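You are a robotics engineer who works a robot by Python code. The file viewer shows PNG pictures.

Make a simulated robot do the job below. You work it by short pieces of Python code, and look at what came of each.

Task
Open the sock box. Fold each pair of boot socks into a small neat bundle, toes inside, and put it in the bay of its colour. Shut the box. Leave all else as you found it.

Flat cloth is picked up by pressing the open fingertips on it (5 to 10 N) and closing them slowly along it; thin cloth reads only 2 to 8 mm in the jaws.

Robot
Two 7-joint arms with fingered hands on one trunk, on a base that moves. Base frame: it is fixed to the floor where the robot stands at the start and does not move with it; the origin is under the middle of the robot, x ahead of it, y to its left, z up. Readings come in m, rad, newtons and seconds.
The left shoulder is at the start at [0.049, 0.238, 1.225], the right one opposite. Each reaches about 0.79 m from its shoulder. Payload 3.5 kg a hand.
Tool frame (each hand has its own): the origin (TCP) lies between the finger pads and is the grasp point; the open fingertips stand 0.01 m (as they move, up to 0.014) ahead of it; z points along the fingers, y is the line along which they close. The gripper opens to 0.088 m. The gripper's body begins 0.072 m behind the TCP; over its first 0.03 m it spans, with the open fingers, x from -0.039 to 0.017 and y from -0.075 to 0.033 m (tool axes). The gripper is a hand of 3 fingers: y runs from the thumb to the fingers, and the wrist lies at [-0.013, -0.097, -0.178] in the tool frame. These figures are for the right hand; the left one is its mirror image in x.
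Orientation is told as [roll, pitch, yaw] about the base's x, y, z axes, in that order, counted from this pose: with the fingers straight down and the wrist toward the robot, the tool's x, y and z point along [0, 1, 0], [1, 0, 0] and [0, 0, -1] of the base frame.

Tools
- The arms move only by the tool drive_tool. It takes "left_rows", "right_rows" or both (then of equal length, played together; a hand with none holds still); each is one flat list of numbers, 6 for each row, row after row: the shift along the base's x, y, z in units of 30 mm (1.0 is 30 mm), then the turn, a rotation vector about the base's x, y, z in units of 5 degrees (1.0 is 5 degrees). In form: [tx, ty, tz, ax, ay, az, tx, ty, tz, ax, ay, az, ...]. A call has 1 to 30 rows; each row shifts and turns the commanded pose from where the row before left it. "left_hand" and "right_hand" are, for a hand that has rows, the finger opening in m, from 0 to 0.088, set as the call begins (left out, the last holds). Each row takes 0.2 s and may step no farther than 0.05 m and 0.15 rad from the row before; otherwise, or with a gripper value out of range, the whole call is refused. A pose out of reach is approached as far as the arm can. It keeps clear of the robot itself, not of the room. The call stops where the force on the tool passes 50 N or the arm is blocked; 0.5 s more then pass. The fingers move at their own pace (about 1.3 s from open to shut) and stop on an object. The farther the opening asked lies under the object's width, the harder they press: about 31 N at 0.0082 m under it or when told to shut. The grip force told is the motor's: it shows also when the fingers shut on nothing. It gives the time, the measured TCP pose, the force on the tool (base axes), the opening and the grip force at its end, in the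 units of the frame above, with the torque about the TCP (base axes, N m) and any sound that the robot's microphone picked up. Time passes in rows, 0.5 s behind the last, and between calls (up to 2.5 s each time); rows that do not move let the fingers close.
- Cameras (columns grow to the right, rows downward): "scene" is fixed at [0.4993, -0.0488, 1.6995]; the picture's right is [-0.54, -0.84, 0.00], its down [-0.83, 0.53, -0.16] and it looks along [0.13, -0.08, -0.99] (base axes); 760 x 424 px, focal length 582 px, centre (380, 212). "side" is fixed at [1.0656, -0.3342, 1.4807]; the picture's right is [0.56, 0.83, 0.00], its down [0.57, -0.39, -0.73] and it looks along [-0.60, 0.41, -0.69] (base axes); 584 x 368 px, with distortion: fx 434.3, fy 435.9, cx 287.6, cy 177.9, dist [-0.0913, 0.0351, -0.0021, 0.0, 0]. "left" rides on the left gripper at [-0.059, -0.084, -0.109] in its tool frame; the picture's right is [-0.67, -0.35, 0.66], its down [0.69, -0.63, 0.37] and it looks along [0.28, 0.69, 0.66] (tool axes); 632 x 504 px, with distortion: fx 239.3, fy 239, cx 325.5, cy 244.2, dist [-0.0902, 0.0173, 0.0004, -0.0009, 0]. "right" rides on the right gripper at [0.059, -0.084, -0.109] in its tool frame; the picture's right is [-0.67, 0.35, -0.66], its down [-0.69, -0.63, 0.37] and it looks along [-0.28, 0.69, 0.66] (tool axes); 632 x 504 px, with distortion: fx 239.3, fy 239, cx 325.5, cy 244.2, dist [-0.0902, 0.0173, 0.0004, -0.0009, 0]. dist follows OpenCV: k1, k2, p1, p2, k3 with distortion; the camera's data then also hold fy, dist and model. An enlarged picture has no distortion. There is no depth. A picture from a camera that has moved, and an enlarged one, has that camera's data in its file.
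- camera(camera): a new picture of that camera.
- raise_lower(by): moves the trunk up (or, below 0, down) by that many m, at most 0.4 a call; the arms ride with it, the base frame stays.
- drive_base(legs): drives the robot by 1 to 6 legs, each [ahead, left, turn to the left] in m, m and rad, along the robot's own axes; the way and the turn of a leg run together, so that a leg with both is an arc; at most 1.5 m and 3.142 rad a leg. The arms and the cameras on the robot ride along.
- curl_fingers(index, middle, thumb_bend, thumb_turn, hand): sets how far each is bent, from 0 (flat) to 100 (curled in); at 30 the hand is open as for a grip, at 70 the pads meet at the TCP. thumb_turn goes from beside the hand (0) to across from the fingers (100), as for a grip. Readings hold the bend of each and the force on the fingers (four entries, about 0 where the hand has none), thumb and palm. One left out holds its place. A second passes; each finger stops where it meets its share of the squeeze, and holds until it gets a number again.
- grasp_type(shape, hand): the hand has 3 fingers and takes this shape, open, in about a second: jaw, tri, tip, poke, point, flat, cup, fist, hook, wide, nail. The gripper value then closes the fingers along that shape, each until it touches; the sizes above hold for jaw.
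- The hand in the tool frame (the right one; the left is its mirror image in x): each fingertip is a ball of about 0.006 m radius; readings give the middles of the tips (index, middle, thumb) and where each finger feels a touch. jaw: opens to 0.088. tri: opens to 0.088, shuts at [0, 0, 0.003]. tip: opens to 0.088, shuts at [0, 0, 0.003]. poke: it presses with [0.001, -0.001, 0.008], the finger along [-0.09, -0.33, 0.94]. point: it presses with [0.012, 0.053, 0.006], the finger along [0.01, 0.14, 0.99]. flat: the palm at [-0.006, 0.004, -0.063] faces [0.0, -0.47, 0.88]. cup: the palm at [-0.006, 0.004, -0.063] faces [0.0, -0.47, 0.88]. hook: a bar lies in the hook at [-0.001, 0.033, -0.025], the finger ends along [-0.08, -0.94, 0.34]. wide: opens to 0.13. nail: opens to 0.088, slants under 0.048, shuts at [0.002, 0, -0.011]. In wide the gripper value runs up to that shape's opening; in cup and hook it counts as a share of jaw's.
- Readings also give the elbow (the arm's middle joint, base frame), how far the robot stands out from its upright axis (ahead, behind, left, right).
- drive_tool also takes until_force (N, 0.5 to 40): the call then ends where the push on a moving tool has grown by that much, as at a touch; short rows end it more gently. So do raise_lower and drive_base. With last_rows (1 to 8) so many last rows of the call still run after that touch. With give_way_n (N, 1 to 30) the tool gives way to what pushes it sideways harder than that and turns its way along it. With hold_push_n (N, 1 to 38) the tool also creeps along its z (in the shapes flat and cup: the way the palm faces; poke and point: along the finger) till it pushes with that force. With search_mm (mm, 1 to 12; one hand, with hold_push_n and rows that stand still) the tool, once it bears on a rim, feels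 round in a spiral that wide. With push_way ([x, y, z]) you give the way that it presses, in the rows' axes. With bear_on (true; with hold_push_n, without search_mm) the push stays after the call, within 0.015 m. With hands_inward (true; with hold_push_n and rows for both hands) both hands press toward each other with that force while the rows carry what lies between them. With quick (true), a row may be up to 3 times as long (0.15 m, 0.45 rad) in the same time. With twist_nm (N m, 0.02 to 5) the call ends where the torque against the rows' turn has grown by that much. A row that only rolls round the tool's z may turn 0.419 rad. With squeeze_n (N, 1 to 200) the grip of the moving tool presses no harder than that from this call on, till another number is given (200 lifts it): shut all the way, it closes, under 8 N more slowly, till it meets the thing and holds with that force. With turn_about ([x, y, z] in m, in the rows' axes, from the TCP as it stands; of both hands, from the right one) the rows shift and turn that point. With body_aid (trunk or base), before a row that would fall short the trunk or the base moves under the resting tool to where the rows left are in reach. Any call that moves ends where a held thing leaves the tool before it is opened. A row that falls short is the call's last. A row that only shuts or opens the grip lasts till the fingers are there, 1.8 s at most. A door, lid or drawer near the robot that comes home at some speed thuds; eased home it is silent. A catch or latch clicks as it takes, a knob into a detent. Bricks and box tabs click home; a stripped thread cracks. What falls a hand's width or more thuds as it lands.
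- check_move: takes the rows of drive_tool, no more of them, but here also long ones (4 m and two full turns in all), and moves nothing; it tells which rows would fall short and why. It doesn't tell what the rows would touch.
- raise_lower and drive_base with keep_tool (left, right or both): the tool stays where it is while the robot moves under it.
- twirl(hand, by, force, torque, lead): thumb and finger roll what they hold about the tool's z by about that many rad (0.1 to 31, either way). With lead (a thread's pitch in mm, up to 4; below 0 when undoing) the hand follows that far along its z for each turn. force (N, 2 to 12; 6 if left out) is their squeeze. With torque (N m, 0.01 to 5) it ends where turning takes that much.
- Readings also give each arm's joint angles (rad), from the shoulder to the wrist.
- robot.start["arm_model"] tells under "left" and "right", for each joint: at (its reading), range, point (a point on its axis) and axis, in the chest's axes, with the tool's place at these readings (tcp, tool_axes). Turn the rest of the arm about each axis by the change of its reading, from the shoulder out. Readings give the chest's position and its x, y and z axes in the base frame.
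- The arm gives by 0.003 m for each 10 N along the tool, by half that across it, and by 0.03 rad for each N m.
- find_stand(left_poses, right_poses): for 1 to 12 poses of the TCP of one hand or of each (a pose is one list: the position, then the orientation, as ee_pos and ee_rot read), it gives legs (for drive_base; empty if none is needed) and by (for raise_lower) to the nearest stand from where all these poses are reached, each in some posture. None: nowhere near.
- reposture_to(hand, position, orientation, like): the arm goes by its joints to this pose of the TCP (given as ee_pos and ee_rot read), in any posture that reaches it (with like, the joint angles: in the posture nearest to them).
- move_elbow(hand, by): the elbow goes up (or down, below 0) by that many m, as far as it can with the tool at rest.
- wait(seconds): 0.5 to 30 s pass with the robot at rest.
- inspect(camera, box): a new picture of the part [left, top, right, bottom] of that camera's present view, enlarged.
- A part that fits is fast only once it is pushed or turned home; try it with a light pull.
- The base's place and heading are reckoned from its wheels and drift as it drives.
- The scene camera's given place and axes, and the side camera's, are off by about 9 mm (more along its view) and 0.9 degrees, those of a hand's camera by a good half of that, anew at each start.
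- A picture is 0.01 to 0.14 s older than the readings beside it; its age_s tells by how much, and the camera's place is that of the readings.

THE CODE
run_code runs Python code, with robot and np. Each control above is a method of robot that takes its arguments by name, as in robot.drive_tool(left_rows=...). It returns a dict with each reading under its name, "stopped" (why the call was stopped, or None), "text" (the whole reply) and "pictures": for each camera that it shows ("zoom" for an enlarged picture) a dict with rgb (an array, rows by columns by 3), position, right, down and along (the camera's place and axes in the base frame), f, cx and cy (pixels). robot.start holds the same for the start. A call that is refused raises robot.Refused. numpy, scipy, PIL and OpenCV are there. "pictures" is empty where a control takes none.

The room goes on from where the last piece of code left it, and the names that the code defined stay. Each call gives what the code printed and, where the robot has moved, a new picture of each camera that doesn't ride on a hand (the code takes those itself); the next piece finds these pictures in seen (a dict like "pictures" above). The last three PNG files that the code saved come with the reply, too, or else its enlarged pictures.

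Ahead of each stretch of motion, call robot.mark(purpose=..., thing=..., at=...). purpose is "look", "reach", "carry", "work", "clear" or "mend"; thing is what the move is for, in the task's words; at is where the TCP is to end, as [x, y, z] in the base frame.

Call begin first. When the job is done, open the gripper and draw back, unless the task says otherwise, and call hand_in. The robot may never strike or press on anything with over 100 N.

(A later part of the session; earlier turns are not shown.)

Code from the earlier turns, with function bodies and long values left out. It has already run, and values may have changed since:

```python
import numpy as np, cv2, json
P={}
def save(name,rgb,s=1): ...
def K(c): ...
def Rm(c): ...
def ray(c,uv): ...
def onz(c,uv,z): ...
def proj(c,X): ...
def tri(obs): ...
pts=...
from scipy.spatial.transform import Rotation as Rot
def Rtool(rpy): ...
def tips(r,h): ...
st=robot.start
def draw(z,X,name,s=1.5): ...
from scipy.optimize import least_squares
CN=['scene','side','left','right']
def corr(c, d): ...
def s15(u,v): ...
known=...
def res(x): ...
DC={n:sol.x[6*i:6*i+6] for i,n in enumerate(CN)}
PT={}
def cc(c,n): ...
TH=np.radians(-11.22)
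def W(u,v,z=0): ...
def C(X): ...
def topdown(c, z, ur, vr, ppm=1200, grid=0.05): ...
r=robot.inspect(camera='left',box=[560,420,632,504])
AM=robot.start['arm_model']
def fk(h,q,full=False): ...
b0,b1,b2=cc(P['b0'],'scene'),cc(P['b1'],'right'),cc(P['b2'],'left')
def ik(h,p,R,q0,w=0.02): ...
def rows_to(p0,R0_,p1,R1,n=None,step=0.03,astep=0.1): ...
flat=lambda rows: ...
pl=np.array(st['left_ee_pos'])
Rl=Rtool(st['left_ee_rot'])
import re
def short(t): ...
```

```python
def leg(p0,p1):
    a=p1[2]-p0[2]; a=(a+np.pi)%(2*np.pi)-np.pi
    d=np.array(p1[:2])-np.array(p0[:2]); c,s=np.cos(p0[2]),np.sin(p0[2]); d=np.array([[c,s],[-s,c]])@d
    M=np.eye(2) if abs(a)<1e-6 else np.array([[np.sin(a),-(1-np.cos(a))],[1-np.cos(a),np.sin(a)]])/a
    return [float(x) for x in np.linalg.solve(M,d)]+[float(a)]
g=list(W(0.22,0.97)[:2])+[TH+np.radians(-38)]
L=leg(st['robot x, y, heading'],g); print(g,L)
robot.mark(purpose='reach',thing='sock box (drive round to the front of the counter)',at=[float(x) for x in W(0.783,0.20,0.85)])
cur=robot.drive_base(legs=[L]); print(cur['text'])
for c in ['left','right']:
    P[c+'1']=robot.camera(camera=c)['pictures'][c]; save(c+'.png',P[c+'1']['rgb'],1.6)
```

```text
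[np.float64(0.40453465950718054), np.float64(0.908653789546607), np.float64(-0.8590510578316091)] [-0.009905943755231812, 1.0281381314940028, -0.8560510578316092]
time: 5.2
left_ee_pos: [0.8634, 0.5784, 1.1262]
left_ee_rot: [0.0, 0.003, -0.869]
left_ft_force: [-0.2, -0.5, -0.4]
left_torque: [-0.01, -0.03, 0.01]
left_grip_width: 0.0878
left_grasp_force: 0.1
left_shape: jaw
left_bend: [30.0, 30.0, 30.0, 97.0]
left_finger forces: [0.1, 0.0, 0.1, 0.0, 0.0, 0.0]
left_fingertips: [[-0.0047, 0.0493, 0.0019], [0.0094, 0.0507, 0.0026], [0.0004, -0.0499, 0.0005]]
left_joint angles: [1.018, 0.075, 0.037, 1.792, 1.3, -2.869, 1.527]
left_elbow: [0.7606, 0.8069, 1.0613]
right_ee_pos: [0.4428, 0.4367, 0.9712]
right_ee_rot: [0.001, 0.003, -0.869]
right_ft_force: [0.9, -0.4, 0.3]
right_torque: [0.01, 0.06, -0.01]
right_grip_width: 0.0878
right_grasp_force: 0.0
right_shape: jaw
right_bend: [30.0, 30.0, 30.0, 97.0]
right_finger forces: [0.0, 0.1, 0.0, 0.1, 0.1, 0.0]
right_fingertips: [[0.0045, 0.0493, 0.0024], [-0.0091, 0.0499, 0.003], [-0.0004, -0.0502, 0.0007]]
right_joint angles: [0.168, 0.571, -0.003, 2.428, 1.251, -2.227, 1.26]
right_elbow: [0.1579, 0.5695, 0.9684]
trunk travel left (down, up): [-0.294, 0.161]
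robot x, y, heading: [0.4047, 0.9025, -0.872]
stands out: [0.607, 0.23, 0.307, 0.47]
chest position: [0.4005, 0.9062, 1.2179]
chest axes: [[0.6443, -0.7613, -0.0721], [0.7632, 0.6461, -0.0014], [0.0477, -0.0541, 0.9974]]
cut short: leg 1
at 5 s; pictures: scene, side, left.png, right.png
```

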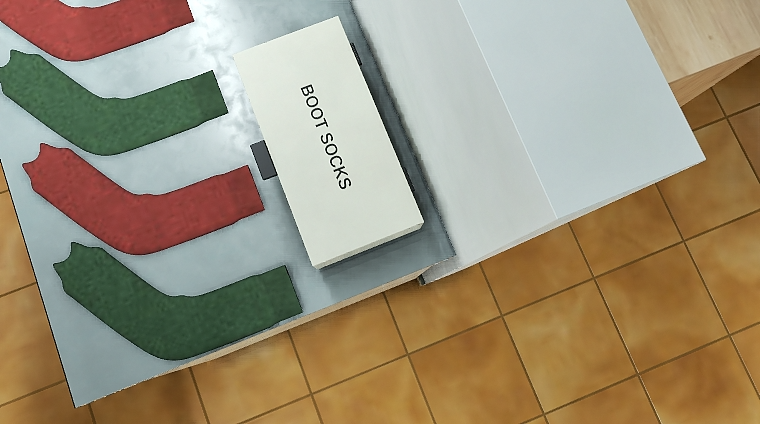

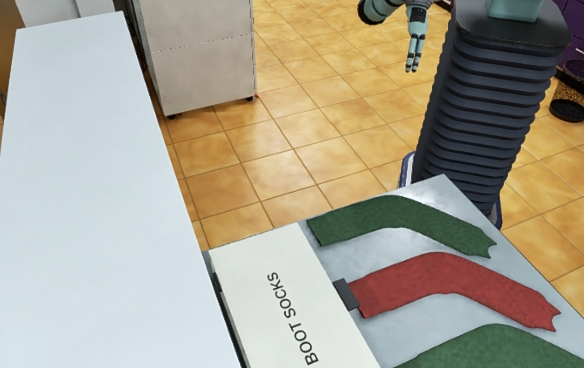

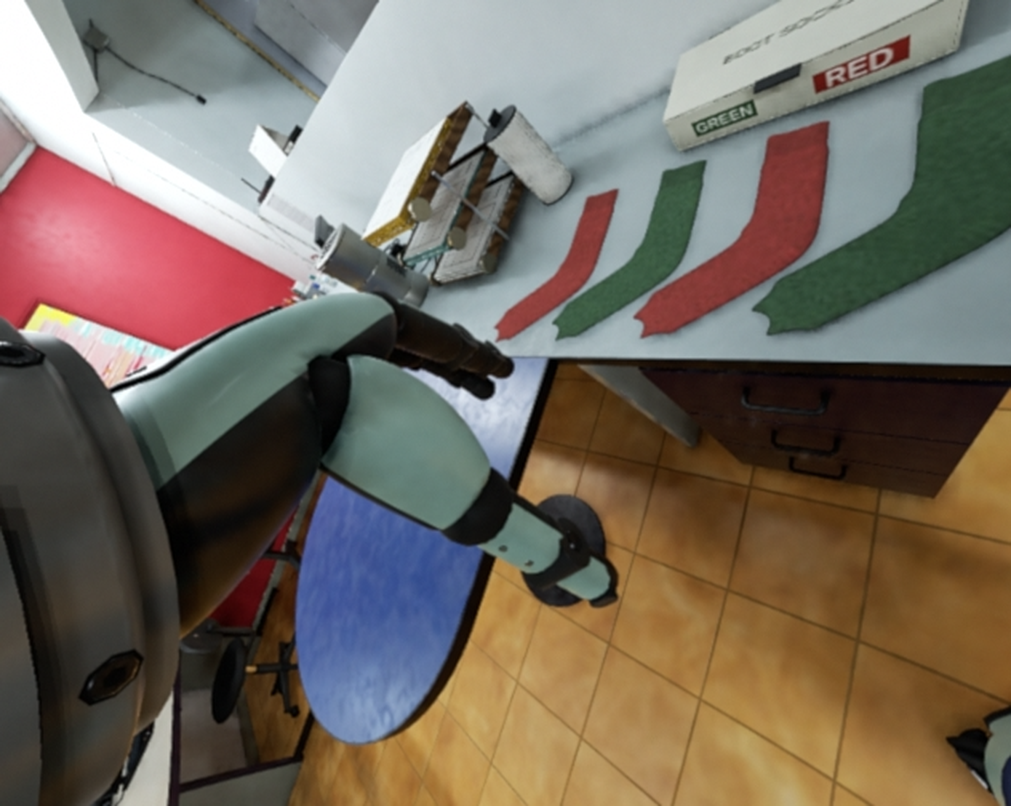

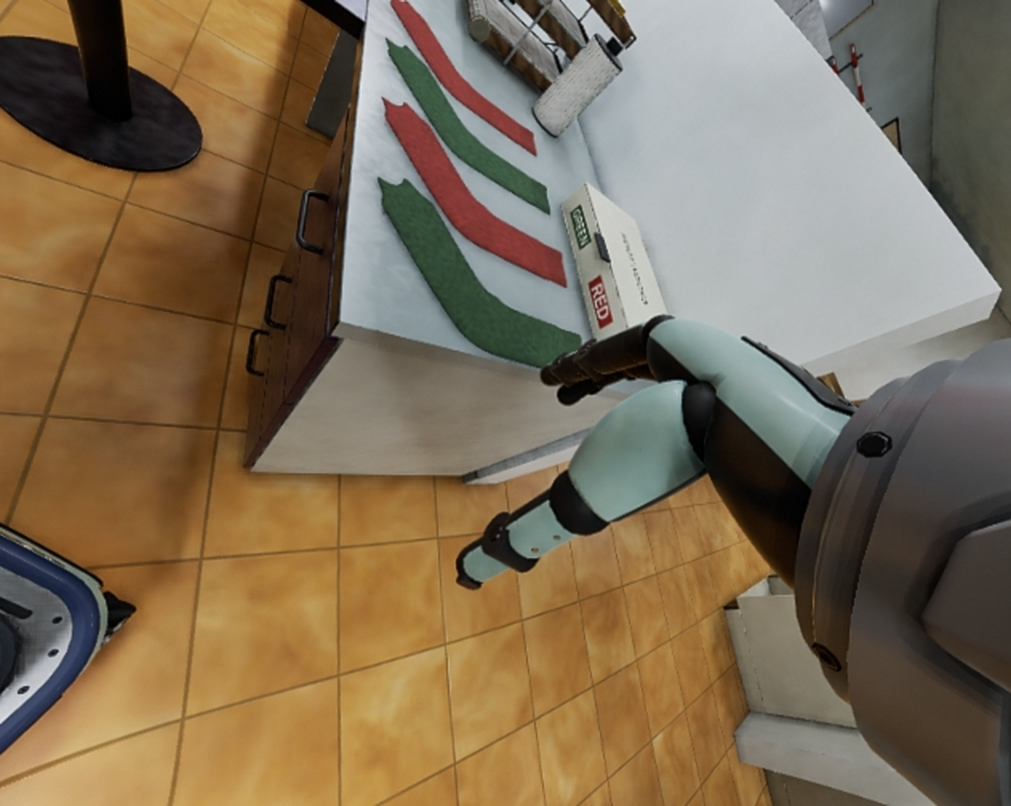

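```python
print(cur['stopped'])
for n,(c,b) in enumerate([('left',[390,0,632,230]),('left',[320,200,632,330]),('right',[140,0,420,310])]):
    r=robot.inspect(camera=c,box=b); z=r['pictures']['zoom']; P['v%d'%n]=z
    z=cc(z,c)
    draw(z,np.array([PT[k] for k in ['lidFN','lidFF','botFN','g1toeA','g1toeB','r1toeA','r1toeB','r1cuffN','r1cuffF','ctrcorner','g2cuffF','g2cuffN','g1cuffF']]),'v%d.png'%n,2)
```

```text
None
at 5 s; pictures: v0.png, v1.png, v2.png
```

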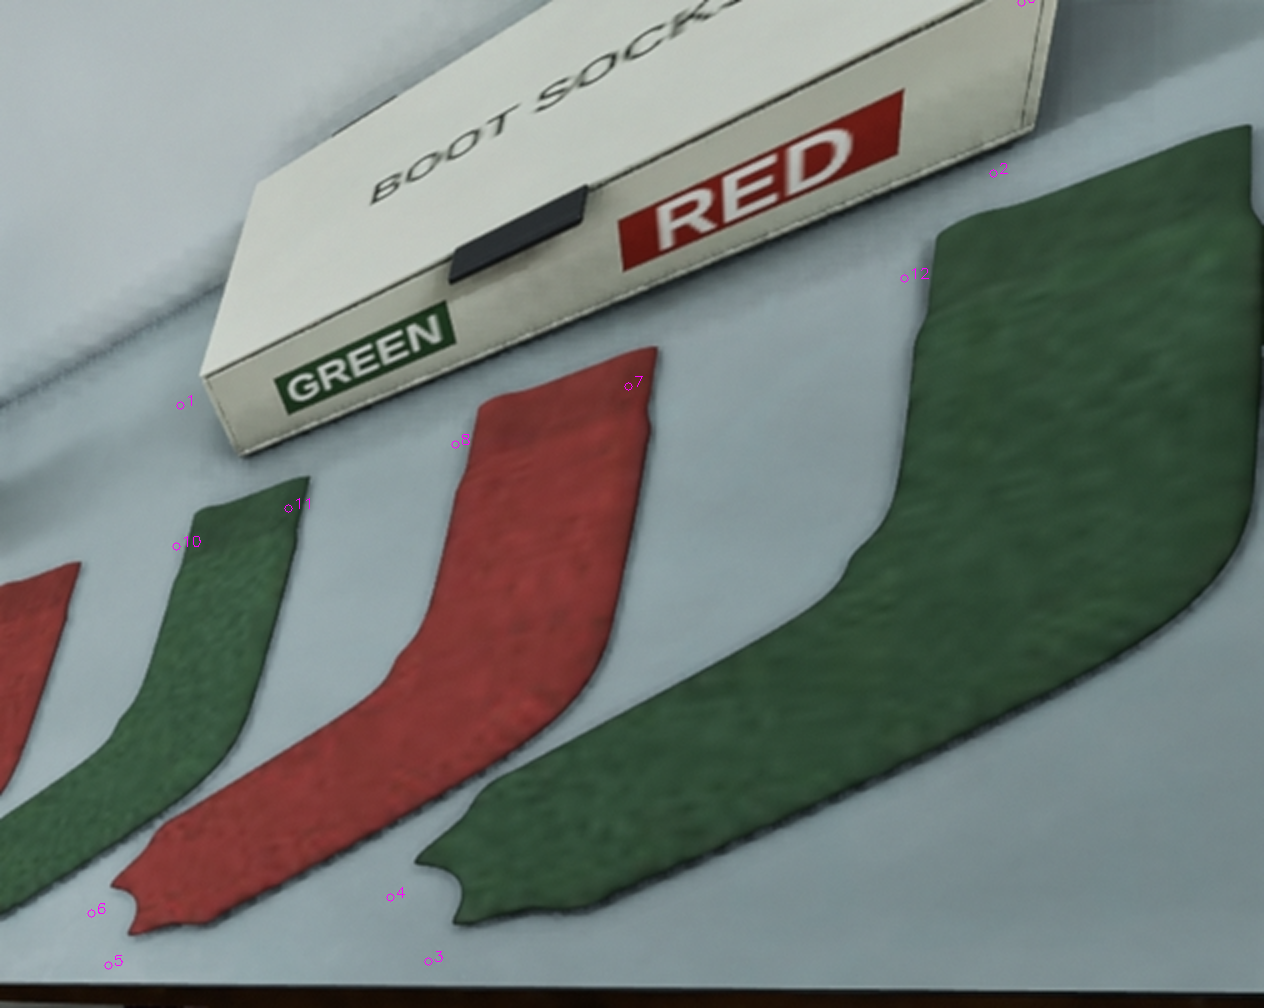

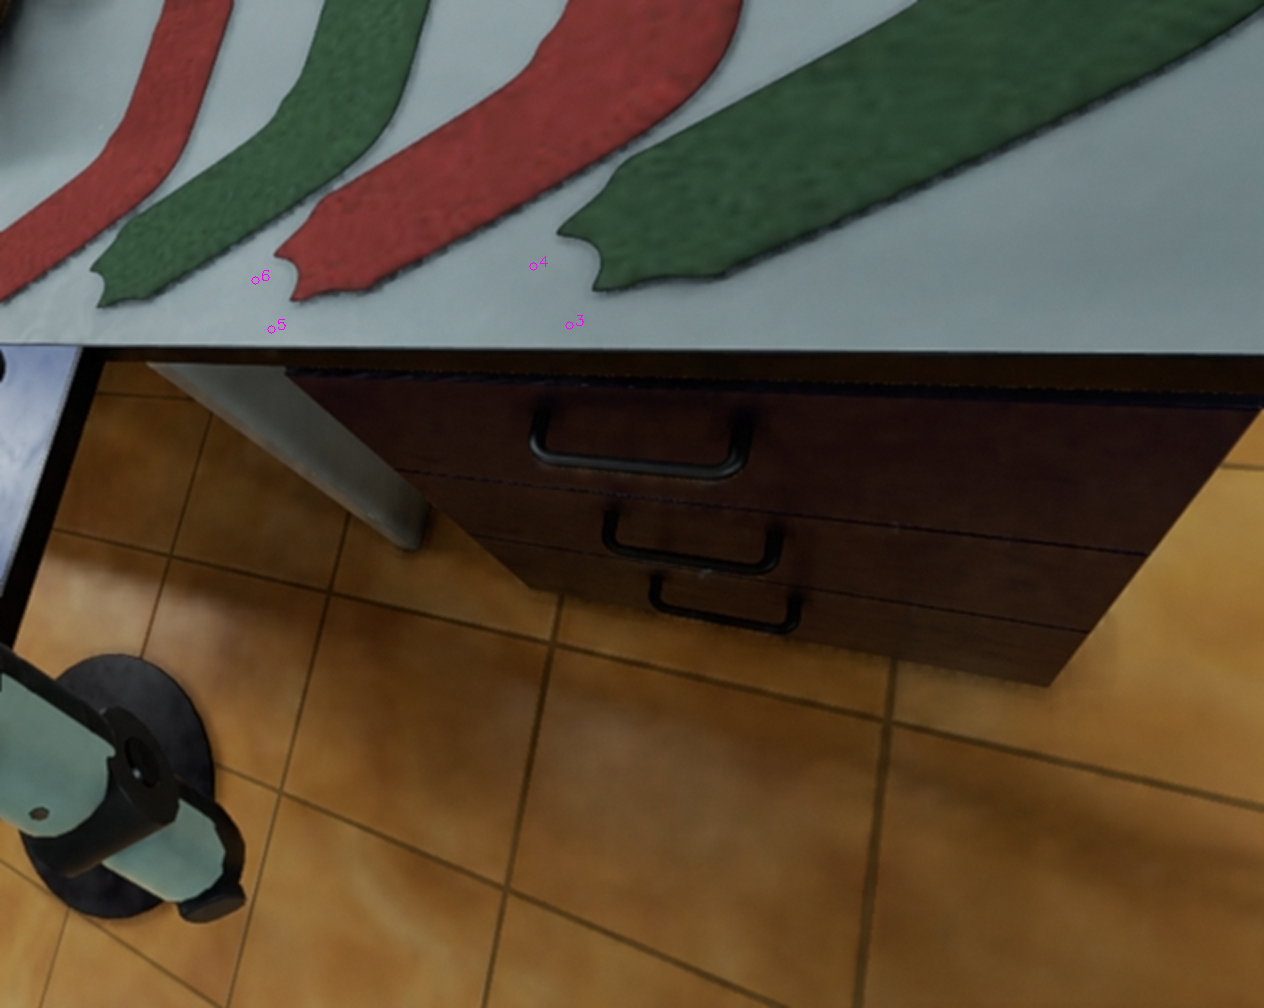

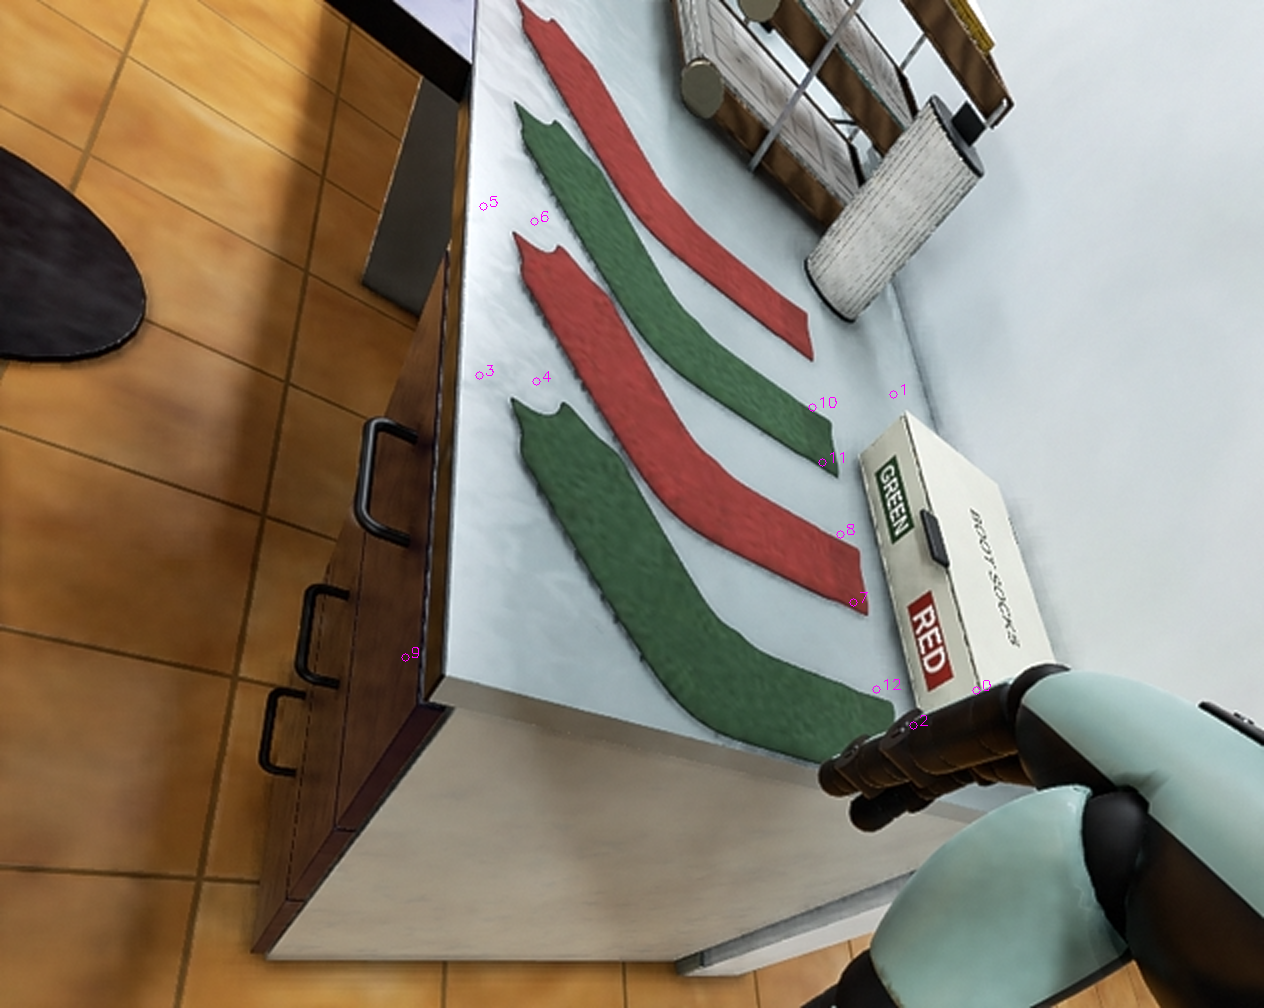

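```python
def Rz(a): return Rot.from_rotvec([0,0,a]).as_matrix()
def odo2true(c,o):
    R=Rz(o[2]); d=dict(c); d['position']=R@np.array(c['position'])+np.array([o[0],o[1],0])
    for k in ['right','down','along']: d[k]=R@np.array(c[k])
    return d
def s2(u,v): return (u/2,v/2)
v0,v1,v2=P['v0'],P['v1'],P['v2']
for z,n in [(v0,'left'),(v1,'left'),(v2,'right')]: z['cam']=n; z['st']=1
P['left1']['cam']='left';P['left1']['st']=1;P['right1']['cam']='right';P['right1']['st']=1
new={'lidFF':[(v0,s2(201,375)),(v2,s2(906,411))],'lidBF':[(v0,s2(257,182))],'botFN':[(v0,s2(1033,127))],
'g1toeA':[(v0,s2(455,924)),(v1,s2(594,291)),(v2,s2(511,398))],'g1toeB':[(v0,s2(415,861)),(v1,s2(557,234)),(v2,s2(564,402))],
'r1toeA':[(v0,s2(129,935)),(v1,s2(291,300)),(v2,s2(513,232))],'r1toeB':[(v0,s2(111,885)),(v1,s2(275,255)),(v2,s2(559,245))],
'r1cuffN':[(v0,s2(658,347)),(v2,s2(868,614))],'g2cuffN':[(v0,s2(310,477)),(v2,s2(838,477))],'ctrcorner':[(v2,s2(444,675))],'g1cuffN':[(v0,s2(1251,125))],
'tabF':[(v0,s2(452,277)),(v2,s2(922,513))]}
for k in new: pts[k]=pts[k]+new[k]
names=list(pts)
def camfix(c,D,O):
    o=corr(c,D[c['cam']])
    return odo2true(o,O[c['st']]) if c.get('st',0) else o
def bundle(nst,x0=None):
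    global DC,OD,PT
    names=list(pts)
    def res(x):
        D={n:x[6*i:6*i+6] for i,n in enumerate(CN)}; O={i+1:x[24+3*i:27+3*i] for i in range(nst)}; X=x[24+3*nst:].reshape(-1,3); out=[]; cache={}
        def cf(c):
            if id(c) not in cache: cache[id(c)]=camfix(c,D,O)
            return cache[id(c)]
        for n in CN:
            s=1 if n in('scene','side') else 0.55
            out+=list(D[n][:3]/(np.array([0.005,0.005,0.009])*s))+list(D[n][3:]/(0.009*s))
        for k,Xk in zip(names,X):
            for c,uv in pts[k]: out+=list((proj(cf(c),Xk)[0]-uv)/1.0)
        for kn in known:
            c,uv,Xk,s=kn[:4]
            if len(kn)>4: o=O[kn[4]]; Xk=Rz(o[2])@Xk+np.array([o[0],o[1],0])
            out+=list((proj(cf(c),Xk)[0]-uv)/s)
        zl=[X[names.index(k)][2] for k in ['lidFN','lidBN','lidBF','lidFF']]; out+=list((np.array(zl)-np.mean(zl))/0.001)
        zl=[X[i][2] for i,k in enumerate(names) if 'cuff' in k or 'toe' in k]; out+=list((np.array(zl)-np.mean(zl))/0.002)
        return np.array(out)
    x0=np.concatenate([DC[n] for n in CN]+[OD.get(i+1,OD.get(i,np.zeros(3))) for i in range(nst)]+[PT[k] for k in names])
    s=least_squares(res,x0,loss='soft_l1',x_scale=0.01,max_nfev=30)
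    DC={n:s.x[6*i:6*i+6] for i,n in enumerate(CN)}; OD={i+1:s.x[24+3*i:27+3*i] for i in range(nst)}
    PT=dict(zip(names,s.x[24+3*nst:].reshape(-1,3)))
    print(DC,OD,np.sqrt(np.mean(s.fun**2)))
OD={}
bundle(1)
for k in PT: print(k,C(PT[k]),[np.round(proj(camfix(c,DC,OD),PT[k])[0]-uv,1).tolist() for c,uv in pts[k]])
a,b=camfix(v1,DC,OD),camfix(v2,DC,OD)
for nm,o in dict(h1far=[(a,s2(538,452)),(b,s2(374,426))],h1near=[(a,s2(732,468)),(b,s2(363,518))],h3far=[(a,s2(657,604)),(b,s2(274,696))],h3near=[(a,s2(788,626)),(b,s2(265,765))],drawbot=[(a,s2(1048,686)),(b,s2(251,950))],blue=[(a,s2(82,346)),(b,s2(471,66))]).items():
    X,e=tri(o); print(nm,C(X),e)
o=OD[1]; b_=cur['robot x, y, heading']; print('robot in C',C(Rz(o[2])@np.array([b_[0],b_[1],0])+np.array([o[0],o[1],0])),np.degrees(b_[2]+o[2]-TH))
save('m0.png',topdown(camfix(P['left1'],DC,OD),0.749,(0.4,2.0),(-0.1,1.6),600,0.1))
save('m1.png',topdown(camfix(P['left1'],DC,OD),0.0,(0.2,2.0),(0.3,1.8),600,0.1))
```

```text
{'scene': array([-0.0068, -0.0038,  0.0033, -0.0105, -0.0086, -0.0083]), 'side': array([ 0.0019,  0.0045,  0.0048, -0.0011,  0.0025,  0.0052]), 'left': array([ 0.0009,  0.0046,  0.0028,  0.001 ,  0.0128, -0.0023]), 'right': array([-0.0042, -0.0005, -0.0103,  0.0053,  0.0059, -0.0006])} {1: array([0.0124, 0.0116, 0.0059])} 0.5930227102586854
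lidFN [0.6023 0.1167 0.8238] [[-0.7, -0.7], [0.0, 1.2], [0.2, -0.0], [-0.7, 0.5]]
lidBN [ 0.6017 -0.0625  0.8223] [[0.0, -0.2], [0.3, 0.4], [1.0, -0.6], [0.2, -0.1]]
lidBF [ 0.9624 -0.0629  0.8232] [[-0.0, 0.1], [-0.2, -0.6], [0.7, 0.6]]
lidFF [0.9625 0.1167 0.8232] [[-0.9, -0.2], [0.2, -0.1], [-0.4, 0.3], [0.1, -0.0], [0.4, 0.0]]
botFN [0.6025 0.1169 0.7542] [[0.1, -1.1], [-0.7, -0.1], [0.1, 0.2]]
botBN [ 0.6022 -0.0622  0.753 ] [[-0.1, -0.9], [-1.7, 0.1]]
tabN [0.7533 0.1394 0.8255] [[-0.2, -0.5], [-0.1, 1.5], [0.5, -0.3], [-0.7, 0.1]]
tabF [0.8109 0.1401 0.8252] [[0.2, 0.4], [0.4, 2.1], [0.2, 0.6], [0.7, -0.0], [-0.4, -0.4], [1.2, -1.5]]
g1cuffF [0.627  0.1632 0.7548] [[-0.5, -0.5], [0.2, 0.1], [-0.3, 0.3], [0.1, 0.2]]
g1cuffN [0.5472 0.1634 0.7516] [[0.1, -0.3], [-0.1, -0.3], [-0.8, 0.0], [-0.0, 0.1]]
r1cuffF [0.8061 0.1636 0.7535] [[-0.5, 0.0], [0.6, 0.2], [0.1, 0.2]]
g2cuffF [0.985  0.1621 0.7519] [[0.2, 0.1], [-0.2, -0.0]]
g2cuffN [0.9042 0.1636 0.7516] [[0.2, 0.4], [-0.5, -0.8], [0.2, 0.1], [-0.1, 0.3]]
ctrcorner [0.5407 0.5431 0.7507] [[-0.2, -0.4], [0.8, -0.9], [0.3, 0.4], [0.2, 0.8]]
wallTopF [ 0.519  -0.1034  1.2488] [[-0.2, 0.1], [-0.4, -0.0]]
wallTopB [ 0.5175 -0.2319  1.2511] [[0.3, -0.1], [0.6, 0.1]]
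g1toeA [0.7674 0.5101 0.7517] [[0.3, 0.3], [0.2, -0.3], [0.1, -0.7], [-0.1, 0.2], [-0.0, -0.1], [-0.1, 0.1]]
g1toeB [0.7911 0.4723 0.7514] [[-0.0, -0.1], [-0.3, -0.0], [-0.7, -0.3], [0.0, 0.5], [-0.0, -0.6], [-0.2, 0.3]]
r1toeA [0.9464 0.5097 0.7517] [[0.6, -0.1], [-0.1, -0.4], [-0.3, -0.0], [-0.3, 0.4], [-0.2, -0.5]]
r1toeB [0.9697 0.4717 0.7514] [[-0.0, 0.6], [-0.0, 0.3], [-0.5, 0.0], [-0.0, -0.0], [-0.5, -0.4], [0.2, 0.1]]
r1cuffN [0.7256 0.1636 0.7516] [[-0.4, 0.3], [0.2, -0.6], [-0.2, -0.3], [0.1, 0.1], [0.1, 1.2]]
h1far [0.8102 0.5681 0.6427] [array([0.1, 0.5]), array([0.5, 0. ])]
h1near [0.7121 0.5709 0.6534] [array([0.1, 0.3]), array([0.3, 0. ])]
h3far [0.8093 0.5697 0.2117] [array([0.1, 0.6]), array([ 0.6, -0.1])]
h3near [0.713  0.5706 0.2301] [array([0.1, 0.4]), array([ 0.3, -0. ])]
drawbot [0.5535 0.5443 0.0429] [array([-0.1, -0.3]), array([-0.2,  0.1])]
blue [1.1301 0.5441 0.7494] [array([-0. , -0.1]), array([-0.1, -0. ])]
robot in C [0.2255 0.9791 0.    ] -38.40222051616537
at 5 s; pictures: m0.png, m1.png
```

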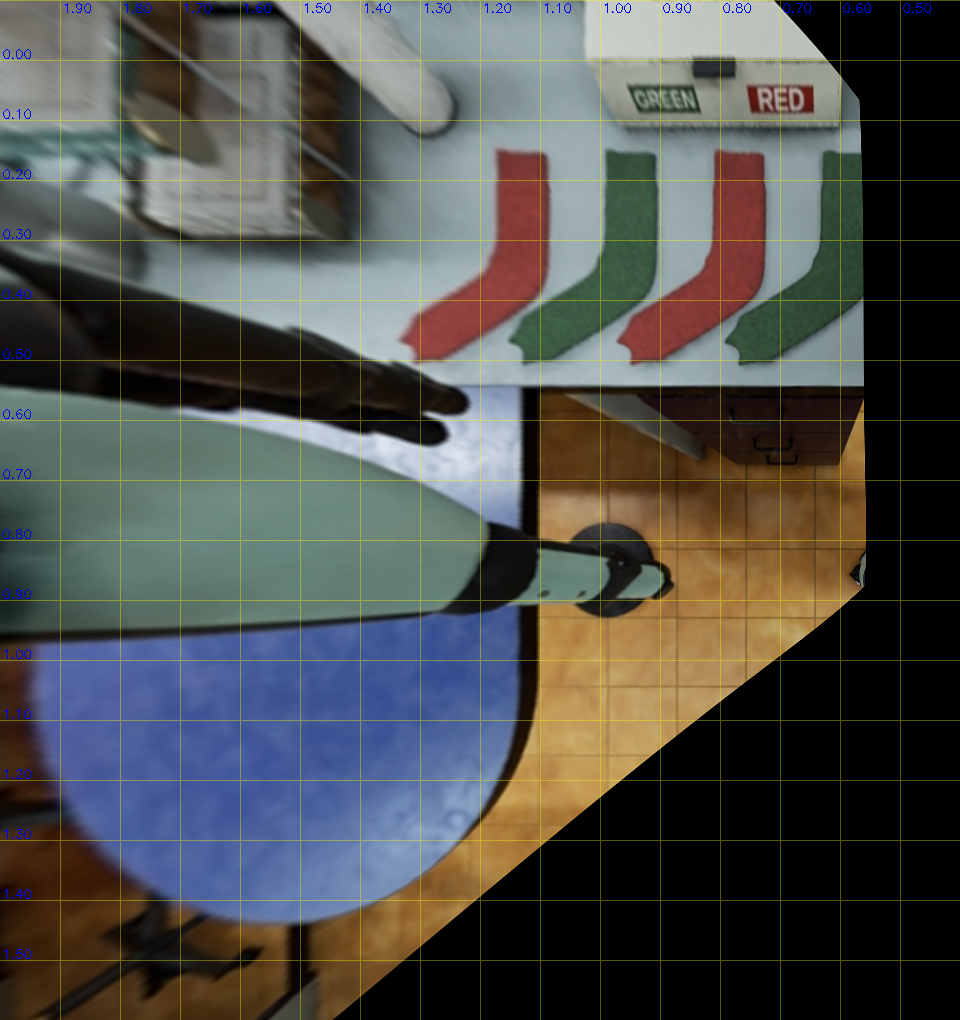

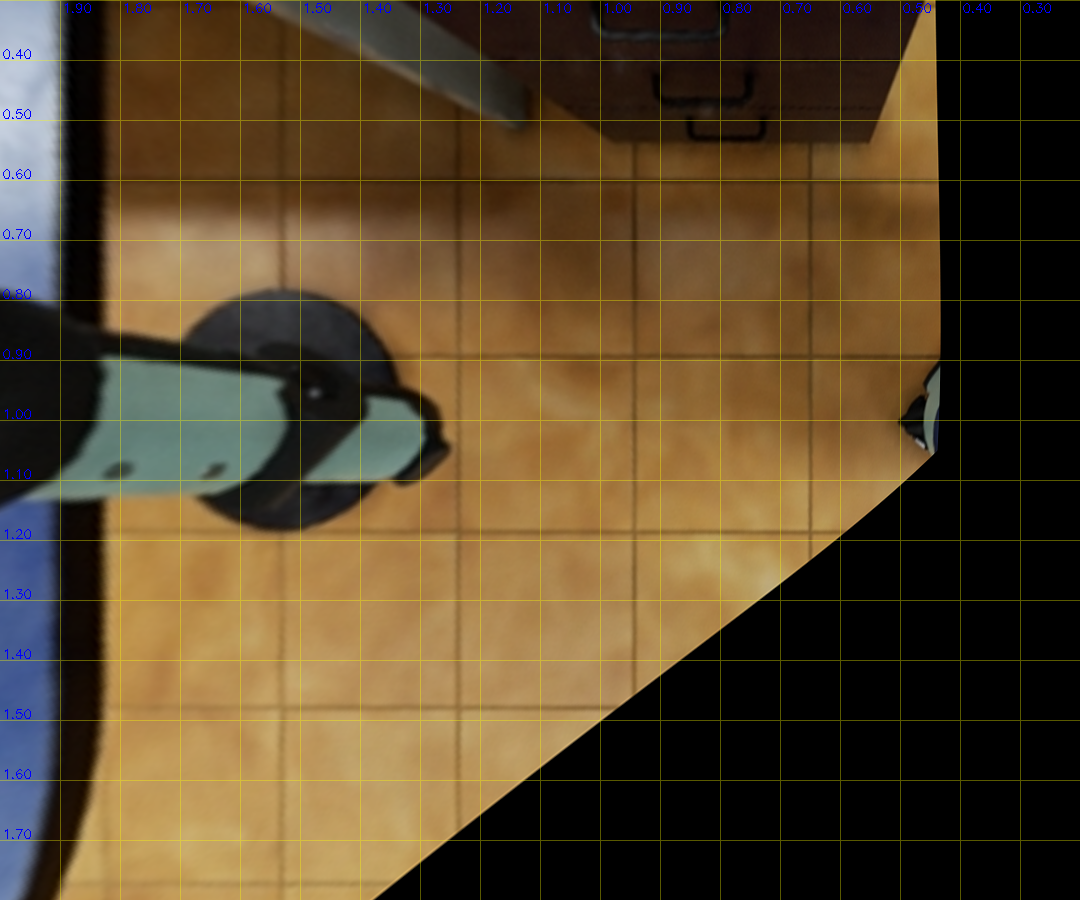

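```python
def Ryaw(dirC,pitch=0.,roll=0.):
    # tool orientation in C axes: y (thumb->fingers) along dirC; pitch>0 turns the fingers forward (toward +y tool); roll about tool y
    y=np.array([dirC[0],dirC[1],0.]); y/=np.linalg.norm(y); z=np.array([0,0,-1.]); x=np.cross(y,z)
    R=np.array([x,y,z]).T
    return R@Rot.from_rotvec([0,roll,0]).as_matrix()@Rot.from_rotvec([-pitch,0,0]).as_matrix()
def rel(stand,p,R):
    a=np.radians(stand[2]-90); Q=Rz(-a)
    return Q@(np.array(p)-np.array([stand[0],stand[1],0])),Q@R
def chk_rel(h,stand,p,R,dz=0.1):
    pr,Rr=rel(stand,p,R); b=cur['robot x, y, heading']; Q=Rz(b[2])
    pw=Q@pr+np.array([b[0],b[1],dz]); Rw=Q@Rr
    p0=np.array(cur[h+'_ee_pos']);R_=Rtool(cur[h+'_ee_rot'])
    t=robot.check_move(**{h+'_rows':flat(rows_to(p0,R_,pw,Rw,n=10))})['text']
    return np.round(pr,3),short(t)
FT=(-0.83,-0.555)
for stand in [(0.75,0.87,25),(0.75,0.88,35),(0.70,0.87,25),(0.80,0.87,25),(0.93,0.855,25)]:
    print(stand)
    print(' g1 toe',chk_rel('left',stand,(0.755,0.475,0.76),Ryaw(FT)))
    print(' g1 cuff',chk_rel('right',stand,(0.587,0.193,0.76),Ryaw((0,-1))))
stand=(0.93,0.855,25)
for nm,h,p,d in [('g2toe','left',(1.112,0.475,0.76),FT),('r2toe','left',(1.29,0.475,0.76),FT),('r1toe','left',(0.933,0.475,0.76),FT),('r1heel','left',(0.77,0.36,0.79),FT),('g2cuff','right',(0.945,0.19,0.76),(0,-1)),('r2cuff','right',(1.124,0.195,0.76),(0,-1)),('r2cuff','right',(1.124,0.20,0.76),(0.25,-1)),('gbay','right',(0.873,0.035,0.78),(0,-1)),('rbay','right',(0.693,0.035,0.78),(0,-1))]:
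    print(nm,chk_rel(h,stand,p,Ryaw(d)))
```

```text
(0.75, 0.87, 25)
 g1 toe (array([ 0.36 , -0.162,  0.76 ]), 'every row is in reach')
 g1 cuff (array([ 0.545, -0.434,  0.76 ]), 'every row is in reach')
(0.75, 0.88, 35)
 g1 toe (array([ 0.335, -0.228,  0.76 ]), 'every row is in reach')
 g1 cuff (array([ 0.469, -0.528,  0.76 ]), 'every row is in reach')
(0.7, 0.87, 25)
 g1 toe (array([ 0.381, -0.117,  0.76 ]), 'every row is in reach')
 g1 cuff (array([ 0.566, -0.389,  0.76 ]), 'every row is in reach')
(0.8, 0.87, 25)
 g1 toe (array([ 0.339, -0.208,  0.76 ]), 'every row is in reach')
 g1 cuff (array([ 0.524, -0.479,  0.76 ]), 'every row is in reach')
(0.93, 0.855, 25)
 g1 toe (array([ 0.27 , -0.319,  0.76 ]), "left hand would fall short: row 9, 10 (row 9: the arm would meet the robot's body; short by 0.04 m and 0.087 rad; no clear posture reaches the last pose from here; it does with the base -0.071 m ahead and -0.071 to the left; it does with the tool turned by [-0.192, 0.175, 0.0] rad about the base axes; )")
 g1 cuff (array([ 0.455, -0.591,  0.76 ]), 'every row is in reach')
g2toe (array([0.421, 0.004, 0.76 ]), 'every row is in reach')
r2toe (array([0.497, 0.166, 0.76 ]), 'every row is in reach')
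r1toe (array([ 0.346, -0.158,  0.76 ]), 'every row is in reach')
r1heel (array([ 0.381, -0.354,  0.79 ]), "left hand would fall short: row 9, 10 (row 9: the arm would meet the robot's body; short by 0.005 m and 0.017 rad; no clear posture reaches the last pose from here; it does with the base 0.0 m ahead and -0.1 to the left; )")
g2cuff (array([ 0.609, -0.267,  0.76 ]), 'every row is in reach')
r2cuff (array([ 0.68 , -0.103,  0.76 ]), 'every row is in reach')
r2cuff (array([ 0.676, -0.101,  0.76 ]), 'every row is in reach')
gbay (array([ 0.719, -0.398,  0.78 ]), 'right hand would fall short: row 10 (row 10: the arm is stretched; short by 0.023 m and 0.035 rad; the last pose is in reach with the trunk moved by -0.15 m; )')
rbay (array([ 0.643, -0.561,  0.78 ]), 'right hand would fall short: row 10 (row 10: the arm is stretched; short by 0.014 m and 0.017 rad; the last pose is in reach with the trunk moved by -0.15 m; )')
at 5 s; pictures: scene, side
```

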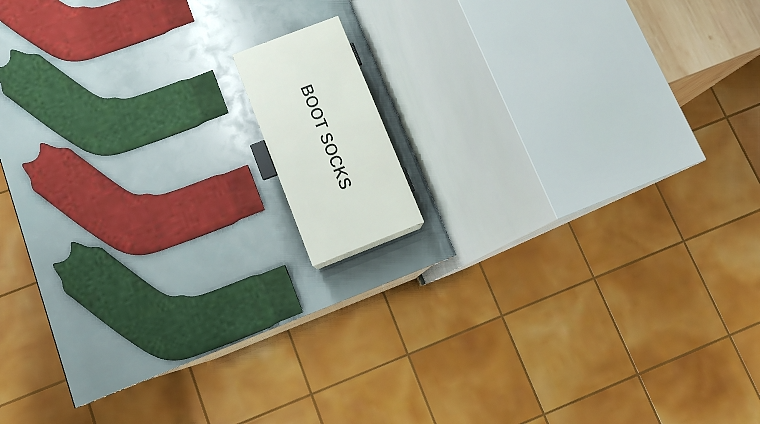

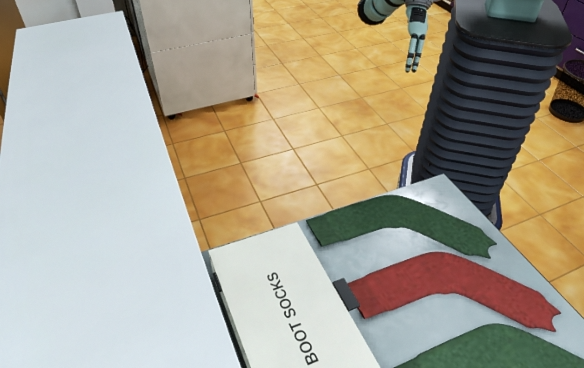

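```python
def ok(t):
    if t.startswith('every'): return 'ok'
    m=re.search(r'\(row \d+: ([^;]*); short by ([\d.]+)',t); return (m.group(1)[:22]+' '+m.group(2)) if m else t[:60]
tests=[('g1toe','left',(0.755,0.475,0.76),FT),('g1toe up','left',(0.755,0.475,0.90),FT),('r1heel','left',(0.79,0.375,0.79),FT),('r2cuff','right',(1.124,0.195,0.76),(0,-1)),('r2cuff up','right',(1.124,0.195,0.90),(0,-1)),('gbay','right',(0.873,0.03,0.775),(0,-1)),('rbay','right',(0.693,0.03,0.775),(0,-1))]
for dz,bow in [(0.15,0.02)]:
  for u in [0.85,0.88,0.91]:
    for ph in [15,22,30]:
        f=np.array([np.sin(np.radians(ph)),-np.cos(np.radians(ph))])
        stand=(u+bow*f[0],0.862+bow*f[1],ph)
        print(dz,u,ph,{nm:ok(chk_rel(h,stand,p,Ryaw(d),dz)[1]) for nm,h,p,d in tests})
```

```text
0.15 0.85 15 {'g1toe': 'ok', 'g1toe up': 'ok', 'r1heel': 'ok', 'r2cuff': 'the arm is stretched 0.022', 'r2cuff up': 'the arm is stretched 0.005', 'gbay': 'the arm is stretched 0.023', 'rbay': 'the arm is stretched 0.028'}
0.15 0.85 22 {'g1toe': 'ok', 'g1toe up': 'the arm would meet the 0.023', 'r1heel': 'ok', 'r2cuff': 'the arm is stretched 0.039', 'r2cuff up': 'the arm is stretched 0.022', 'gbay': 'the arm is stretched 0.036', 'rbay': 'the arm is stretched 0.003'}
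0.15 0.85 30 {'g1toe': 'the arm would meet the 0.043', 'g1toe up': 'the arm would meet the 0.028', 'r1heel': 'ok', 'r2cuff': 'the arm is stretched 0.006', 'r2cuff up': 'ok', 'gbay': 'the arm is stretched 0.005', 'rbay': 'ok'}
0.15 0.88 15 {'g1toe': 'ok', 'g1toe up': 'ok', 'r1heel': 'ok', 'r2cuff': 'the arm is stretched 0.045', 'r2cuff up': 'the arm is stretched 0.031', 'gbay': 'the arm is stretched 0.016', 'rbay': 'the arm is stretched 0.027'}
0.15 0.88 22 {'g1toe': 'the arm would meet the 0.025', 'g1toe up': 'the arm would meet the 0.008', 'r1heel': 'ok', 'r2cuff': 'the arm is stretched 0.019', 'r2cuff up': 'ok', 'gbay': 'the arm is stretched 0.026', 'rbay': 'ok'}
0.15 0.88 30 {'g1toe': 'the arm would meet the 0.023', 'g1toe up': 'the arm would meet the 0.056', 'r1heel': 'the arm would meet the 0.018', 'r2cuff': 'ok', 'r2cuff up': 'ok', 'gbay': 'ok', 'rbay': 'ok'}
0.15 0.91 15 {'g1toe': 'the arm would meet the 0.008', 'g1toe up': 'the arm would meet the 0.032', 'r1heel': 'ok', 'r2cuff': 'the arm is stretched 0.027', 'r2cuff up': 'the arm is stretched 0.01', 'gbay': 'the arm is stretched 0.008', 'rbay': 'the arm is stretched 0.028'}
0.15 0.91 22 {'g1toe': 'the arm would meet the 0.006', 'g1toe up': 'the arm would meet the 0.032', 'r1heel': 'ok', 'r2cuff': 'ok', 'r2cuff up': 'ok', 'gbay': 'the arm is stretched 0.018', 'rbay': 'the arm is stretched 0.003'}
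0.15 0.91 30 {'g1toe': 'the arm would meet the 0.054', 'g1toe up': 'the arm would meet the 0.027', 'r1heel': 'the arm would meet the 0.047', 'r2cuff': 'ok', 'r2cuff up': 'ok', 'gbay': 'ok', 'rbay': 'ok'}
at 5 s; pictures: scene, side
```

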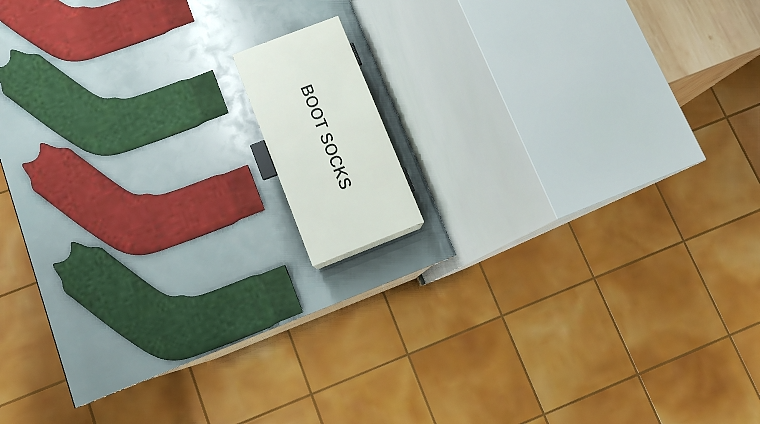

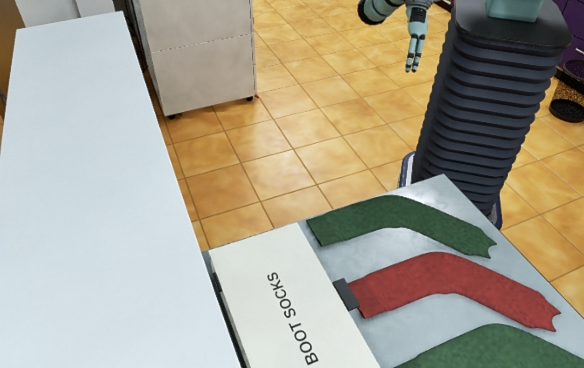

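```python
tipflat=np.array([0.005,0.089,-0.016])
def lidpose(tip,d,pitch): 
    R=Ryaw(d,pitch); return np.array(tip)-R@tipflat,R
for dz,bow in [(0.15,0.02),(0.1,0.012)]:
  for u,v,ph in [(0.76,0.872,25),(0.76,0.872,30),(0.79,0.87,25),(0.79,0.87,30),(0.73,0.872,33)]:
        f=np.array([np.sin(np.radians(ph)),-np.cos(np.radians(ph))])
        stand=(u+bow*f[0],v+bow*f[1],ph)
        o={nm:ok(chk_rel(h,stand,p,Ryaw(d),dz)[1]) for nm,h,p,d in tests[:2]}
        o['lid']=ok(chk_rel('right',stand,*lidpose((0.72,-0.078,0.96),(0.15,-1),0.5),dz)[1])
        o['lid2']=ok(chk_rel('right',stand,*lidpose((0.78,-0.078,0.98),(0.2,-1),0.5),dz)[1])
        print(dz,u,ph,o)
```

```text
0.15 0.76 25 {'g1toe': 'ok', 'g1toe up': 'ok', 'lid': 'ok', 'lid2': 'ok'}
0.15 0.76 30 {'g1toe': 'ok', 'g1toe up': 'ok', 'lid': 'ok', 'lid2': 'ok'}
0.15 0.79 25 {'g1toe': 'ok', 'g1toe up': 'ok', 'lid': 'ok', 'lid2': 'ok'}
0.15 0.79 30 {'g1toe': 'ok', 'g1toe up': 'the arm would meet the 0.017', 'lid': 'ok', 'lid2': 'ok'}
0.15 0.73 33 {'g1toe': 'ok', 'g1toe up': 'ok', 'lid': 'ok', 'lid2': 'ok'}
0.1 0.76 25 {'g1toe': 'ok', 'g1toe up': 'ok', 'lid': 'ok', 'lid2': 'ok'}
0.1 0.76 30 {'g1toe': 'ok', 'g1toe up': 'ok', 'lid': 'ok', 'lid2': 'ok'}
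0.1 0.79 25 {'g1toe': 'ok', 'g1toe up': 'ok', 'lid': 'ok', 'lid2': 'ok'}
0.1 0.79 30 {'g1toe': 'ok', 'g1toe up': 'ok', 'lid': 'ok', 'lid2': 'ok'}
0.1 0.73 33 {'g1toe': 'ok', 'g1toe up': 'ok', 'lid': 'ok', 'lid2': 'ok'}
at 5 s; pictures: scene, side
```

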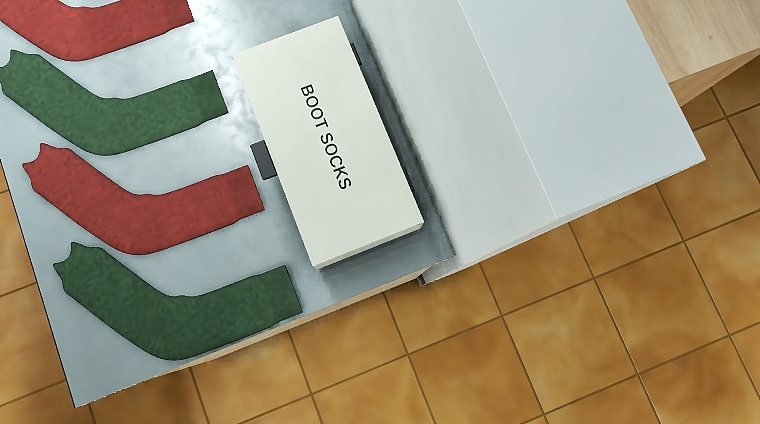

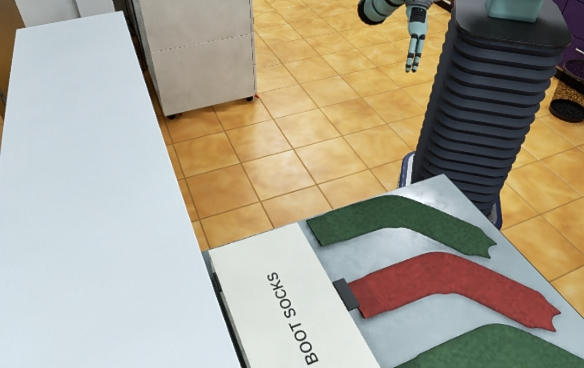

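```python
def true_base(r,o):
    b=r['robot x, y, heading']; p=Rz(o[2])@np.array([b[0],b[1],0])+np.array([o[0],o[1],0]); return [p[0],p[1],b[2]+o[2]]
g=list(W(0.77,0.878)[:2])+[TH+np.radians(-64)]
L=leg(true_base(cur,OD[1]),g); print(L)
robot.mark(purpose='reach',thing='sock box lid (stand before it)',at=[float(x) for x in W(0.70,0.42,0.85)])
cur=robot.drive_base(legs=[L]); print(cur['stopped'],cur['robot x, y, heading'], cur['text'].split('\n')[-1])
cur=robot.raise_lower(by=-0.12); print(cur['text'])
for c in ['left','right']:
    P[c+'2']=robot.camera(camera=c)['pictures'][c]; P[c+'2'].update(cam=c,st=2)
    OD[2]=OD[1].copy()
    draw(camfix(P[c+'2'],DC,OD),np.array([PT[k] for k in names]),c+'.png',2)
print(list(enumerate(names)))
```

```text
[0.42346670655944235, 0.3639862805414126, -0.446765533192369]
None [0.9064, 0.6907, -1.313] chest axes: [[0.2549, -0.9644, -0.0711], [0.9668, 0.2554, 0.0018], [0.0165, -0.0692, 0.9975]]
time: 10.5
left_ee_pos: [1.1819, 0.2044, 1.009]
left_ee_rot: [0.002, -0.001, -1.308]
left_ft_force: [-0.8, 0.1, 1.1]
left_torque: [0.02, 0.0, 0.0]
left_grip_width: 0.0878
left_grasp_force: 0.1
left_shape: jaw
left_bend: [30.0, 30.0, 30.0, 97.0]
left_finger forces: [0.0, 0.0, 0.1, 0.0, 0.0, 0.1]
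left_fingertips: [[-0.0047, 0.0493, 0.0019], [0.0094, 0.0507, 0.0026], [0.0004, -0.0499, 0.0005]]
left_joint angles: [1.278, 0.78, -0.503, 1.984, 1.785, -2.459, 1.95]
left_elbow: [1.3603, 0.4507, 1.0263]
right_ee_pos: [0.7447, 0.2528, 0.8288]
right_ee_rot: [0.003, 0.055, -1.312]
right_ft_force: [0.8, -0.4, -0.6]
right_torque: [0.01, -0.04, 0.02]
right_grip_width: 0.0878
right_grasp_force: 0.1
right_shape: jaw
right_bend: [30.0, 30.0, 30.0, 97.0]
right_finger forces: [0.0, 0.0, 0.1, 0.0, 0.0, 0.1]
right_fingertips: [[0.0045, 0.0493, 0.0024], [-0.0091, 0.0499, 0.003], [-0.0004, -0.0502, 0.0007]]
right_joint angles: [0.18, 0.703, 0.005, 2.522, 1.3, -2.182, 1.361]
right_elbow: [0.5147, 0.4811, 0.8526]
trunk travel left (down, up): [-0.174, 0.281]
robot x, y, heading: [0.9062, 0.6908, -1.313]
stands out: [0.605, 0.25, 0.447, 0.506]
chest position: [0.9165, 0.658, 1.0932]
chest axes: [[0.2499, -0.9455, -0.2088], [0.9668, 0.2555, 0.0003], [0.0531, -0.202, 0.978]]
[(0, 'lidFN'), (1, 'lidBN'), (2, 'lidBF'), (3, 'lidFF'), (4, 'botFN'), (5, 'botBN'), (6, 'tabN'), (7, 'tabF'), (8, 'g1cuffF'), (9, 'g1cuffN'), (10, 'r1cuffF'), (11, 'g2cuffF'), (12, 'g2cuffN'), (13, 'ctrcorner'), (14, 'wallTopF'), (15, 'wallTopB'), (16, 'g1toeA'), (17, 'g1toeB'), (18, 'r1toeA'), (19, 'r1toeB'), (20, 'r1cuffN')]
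at 11 s; pictures: scene, side, left.png, right.png
```

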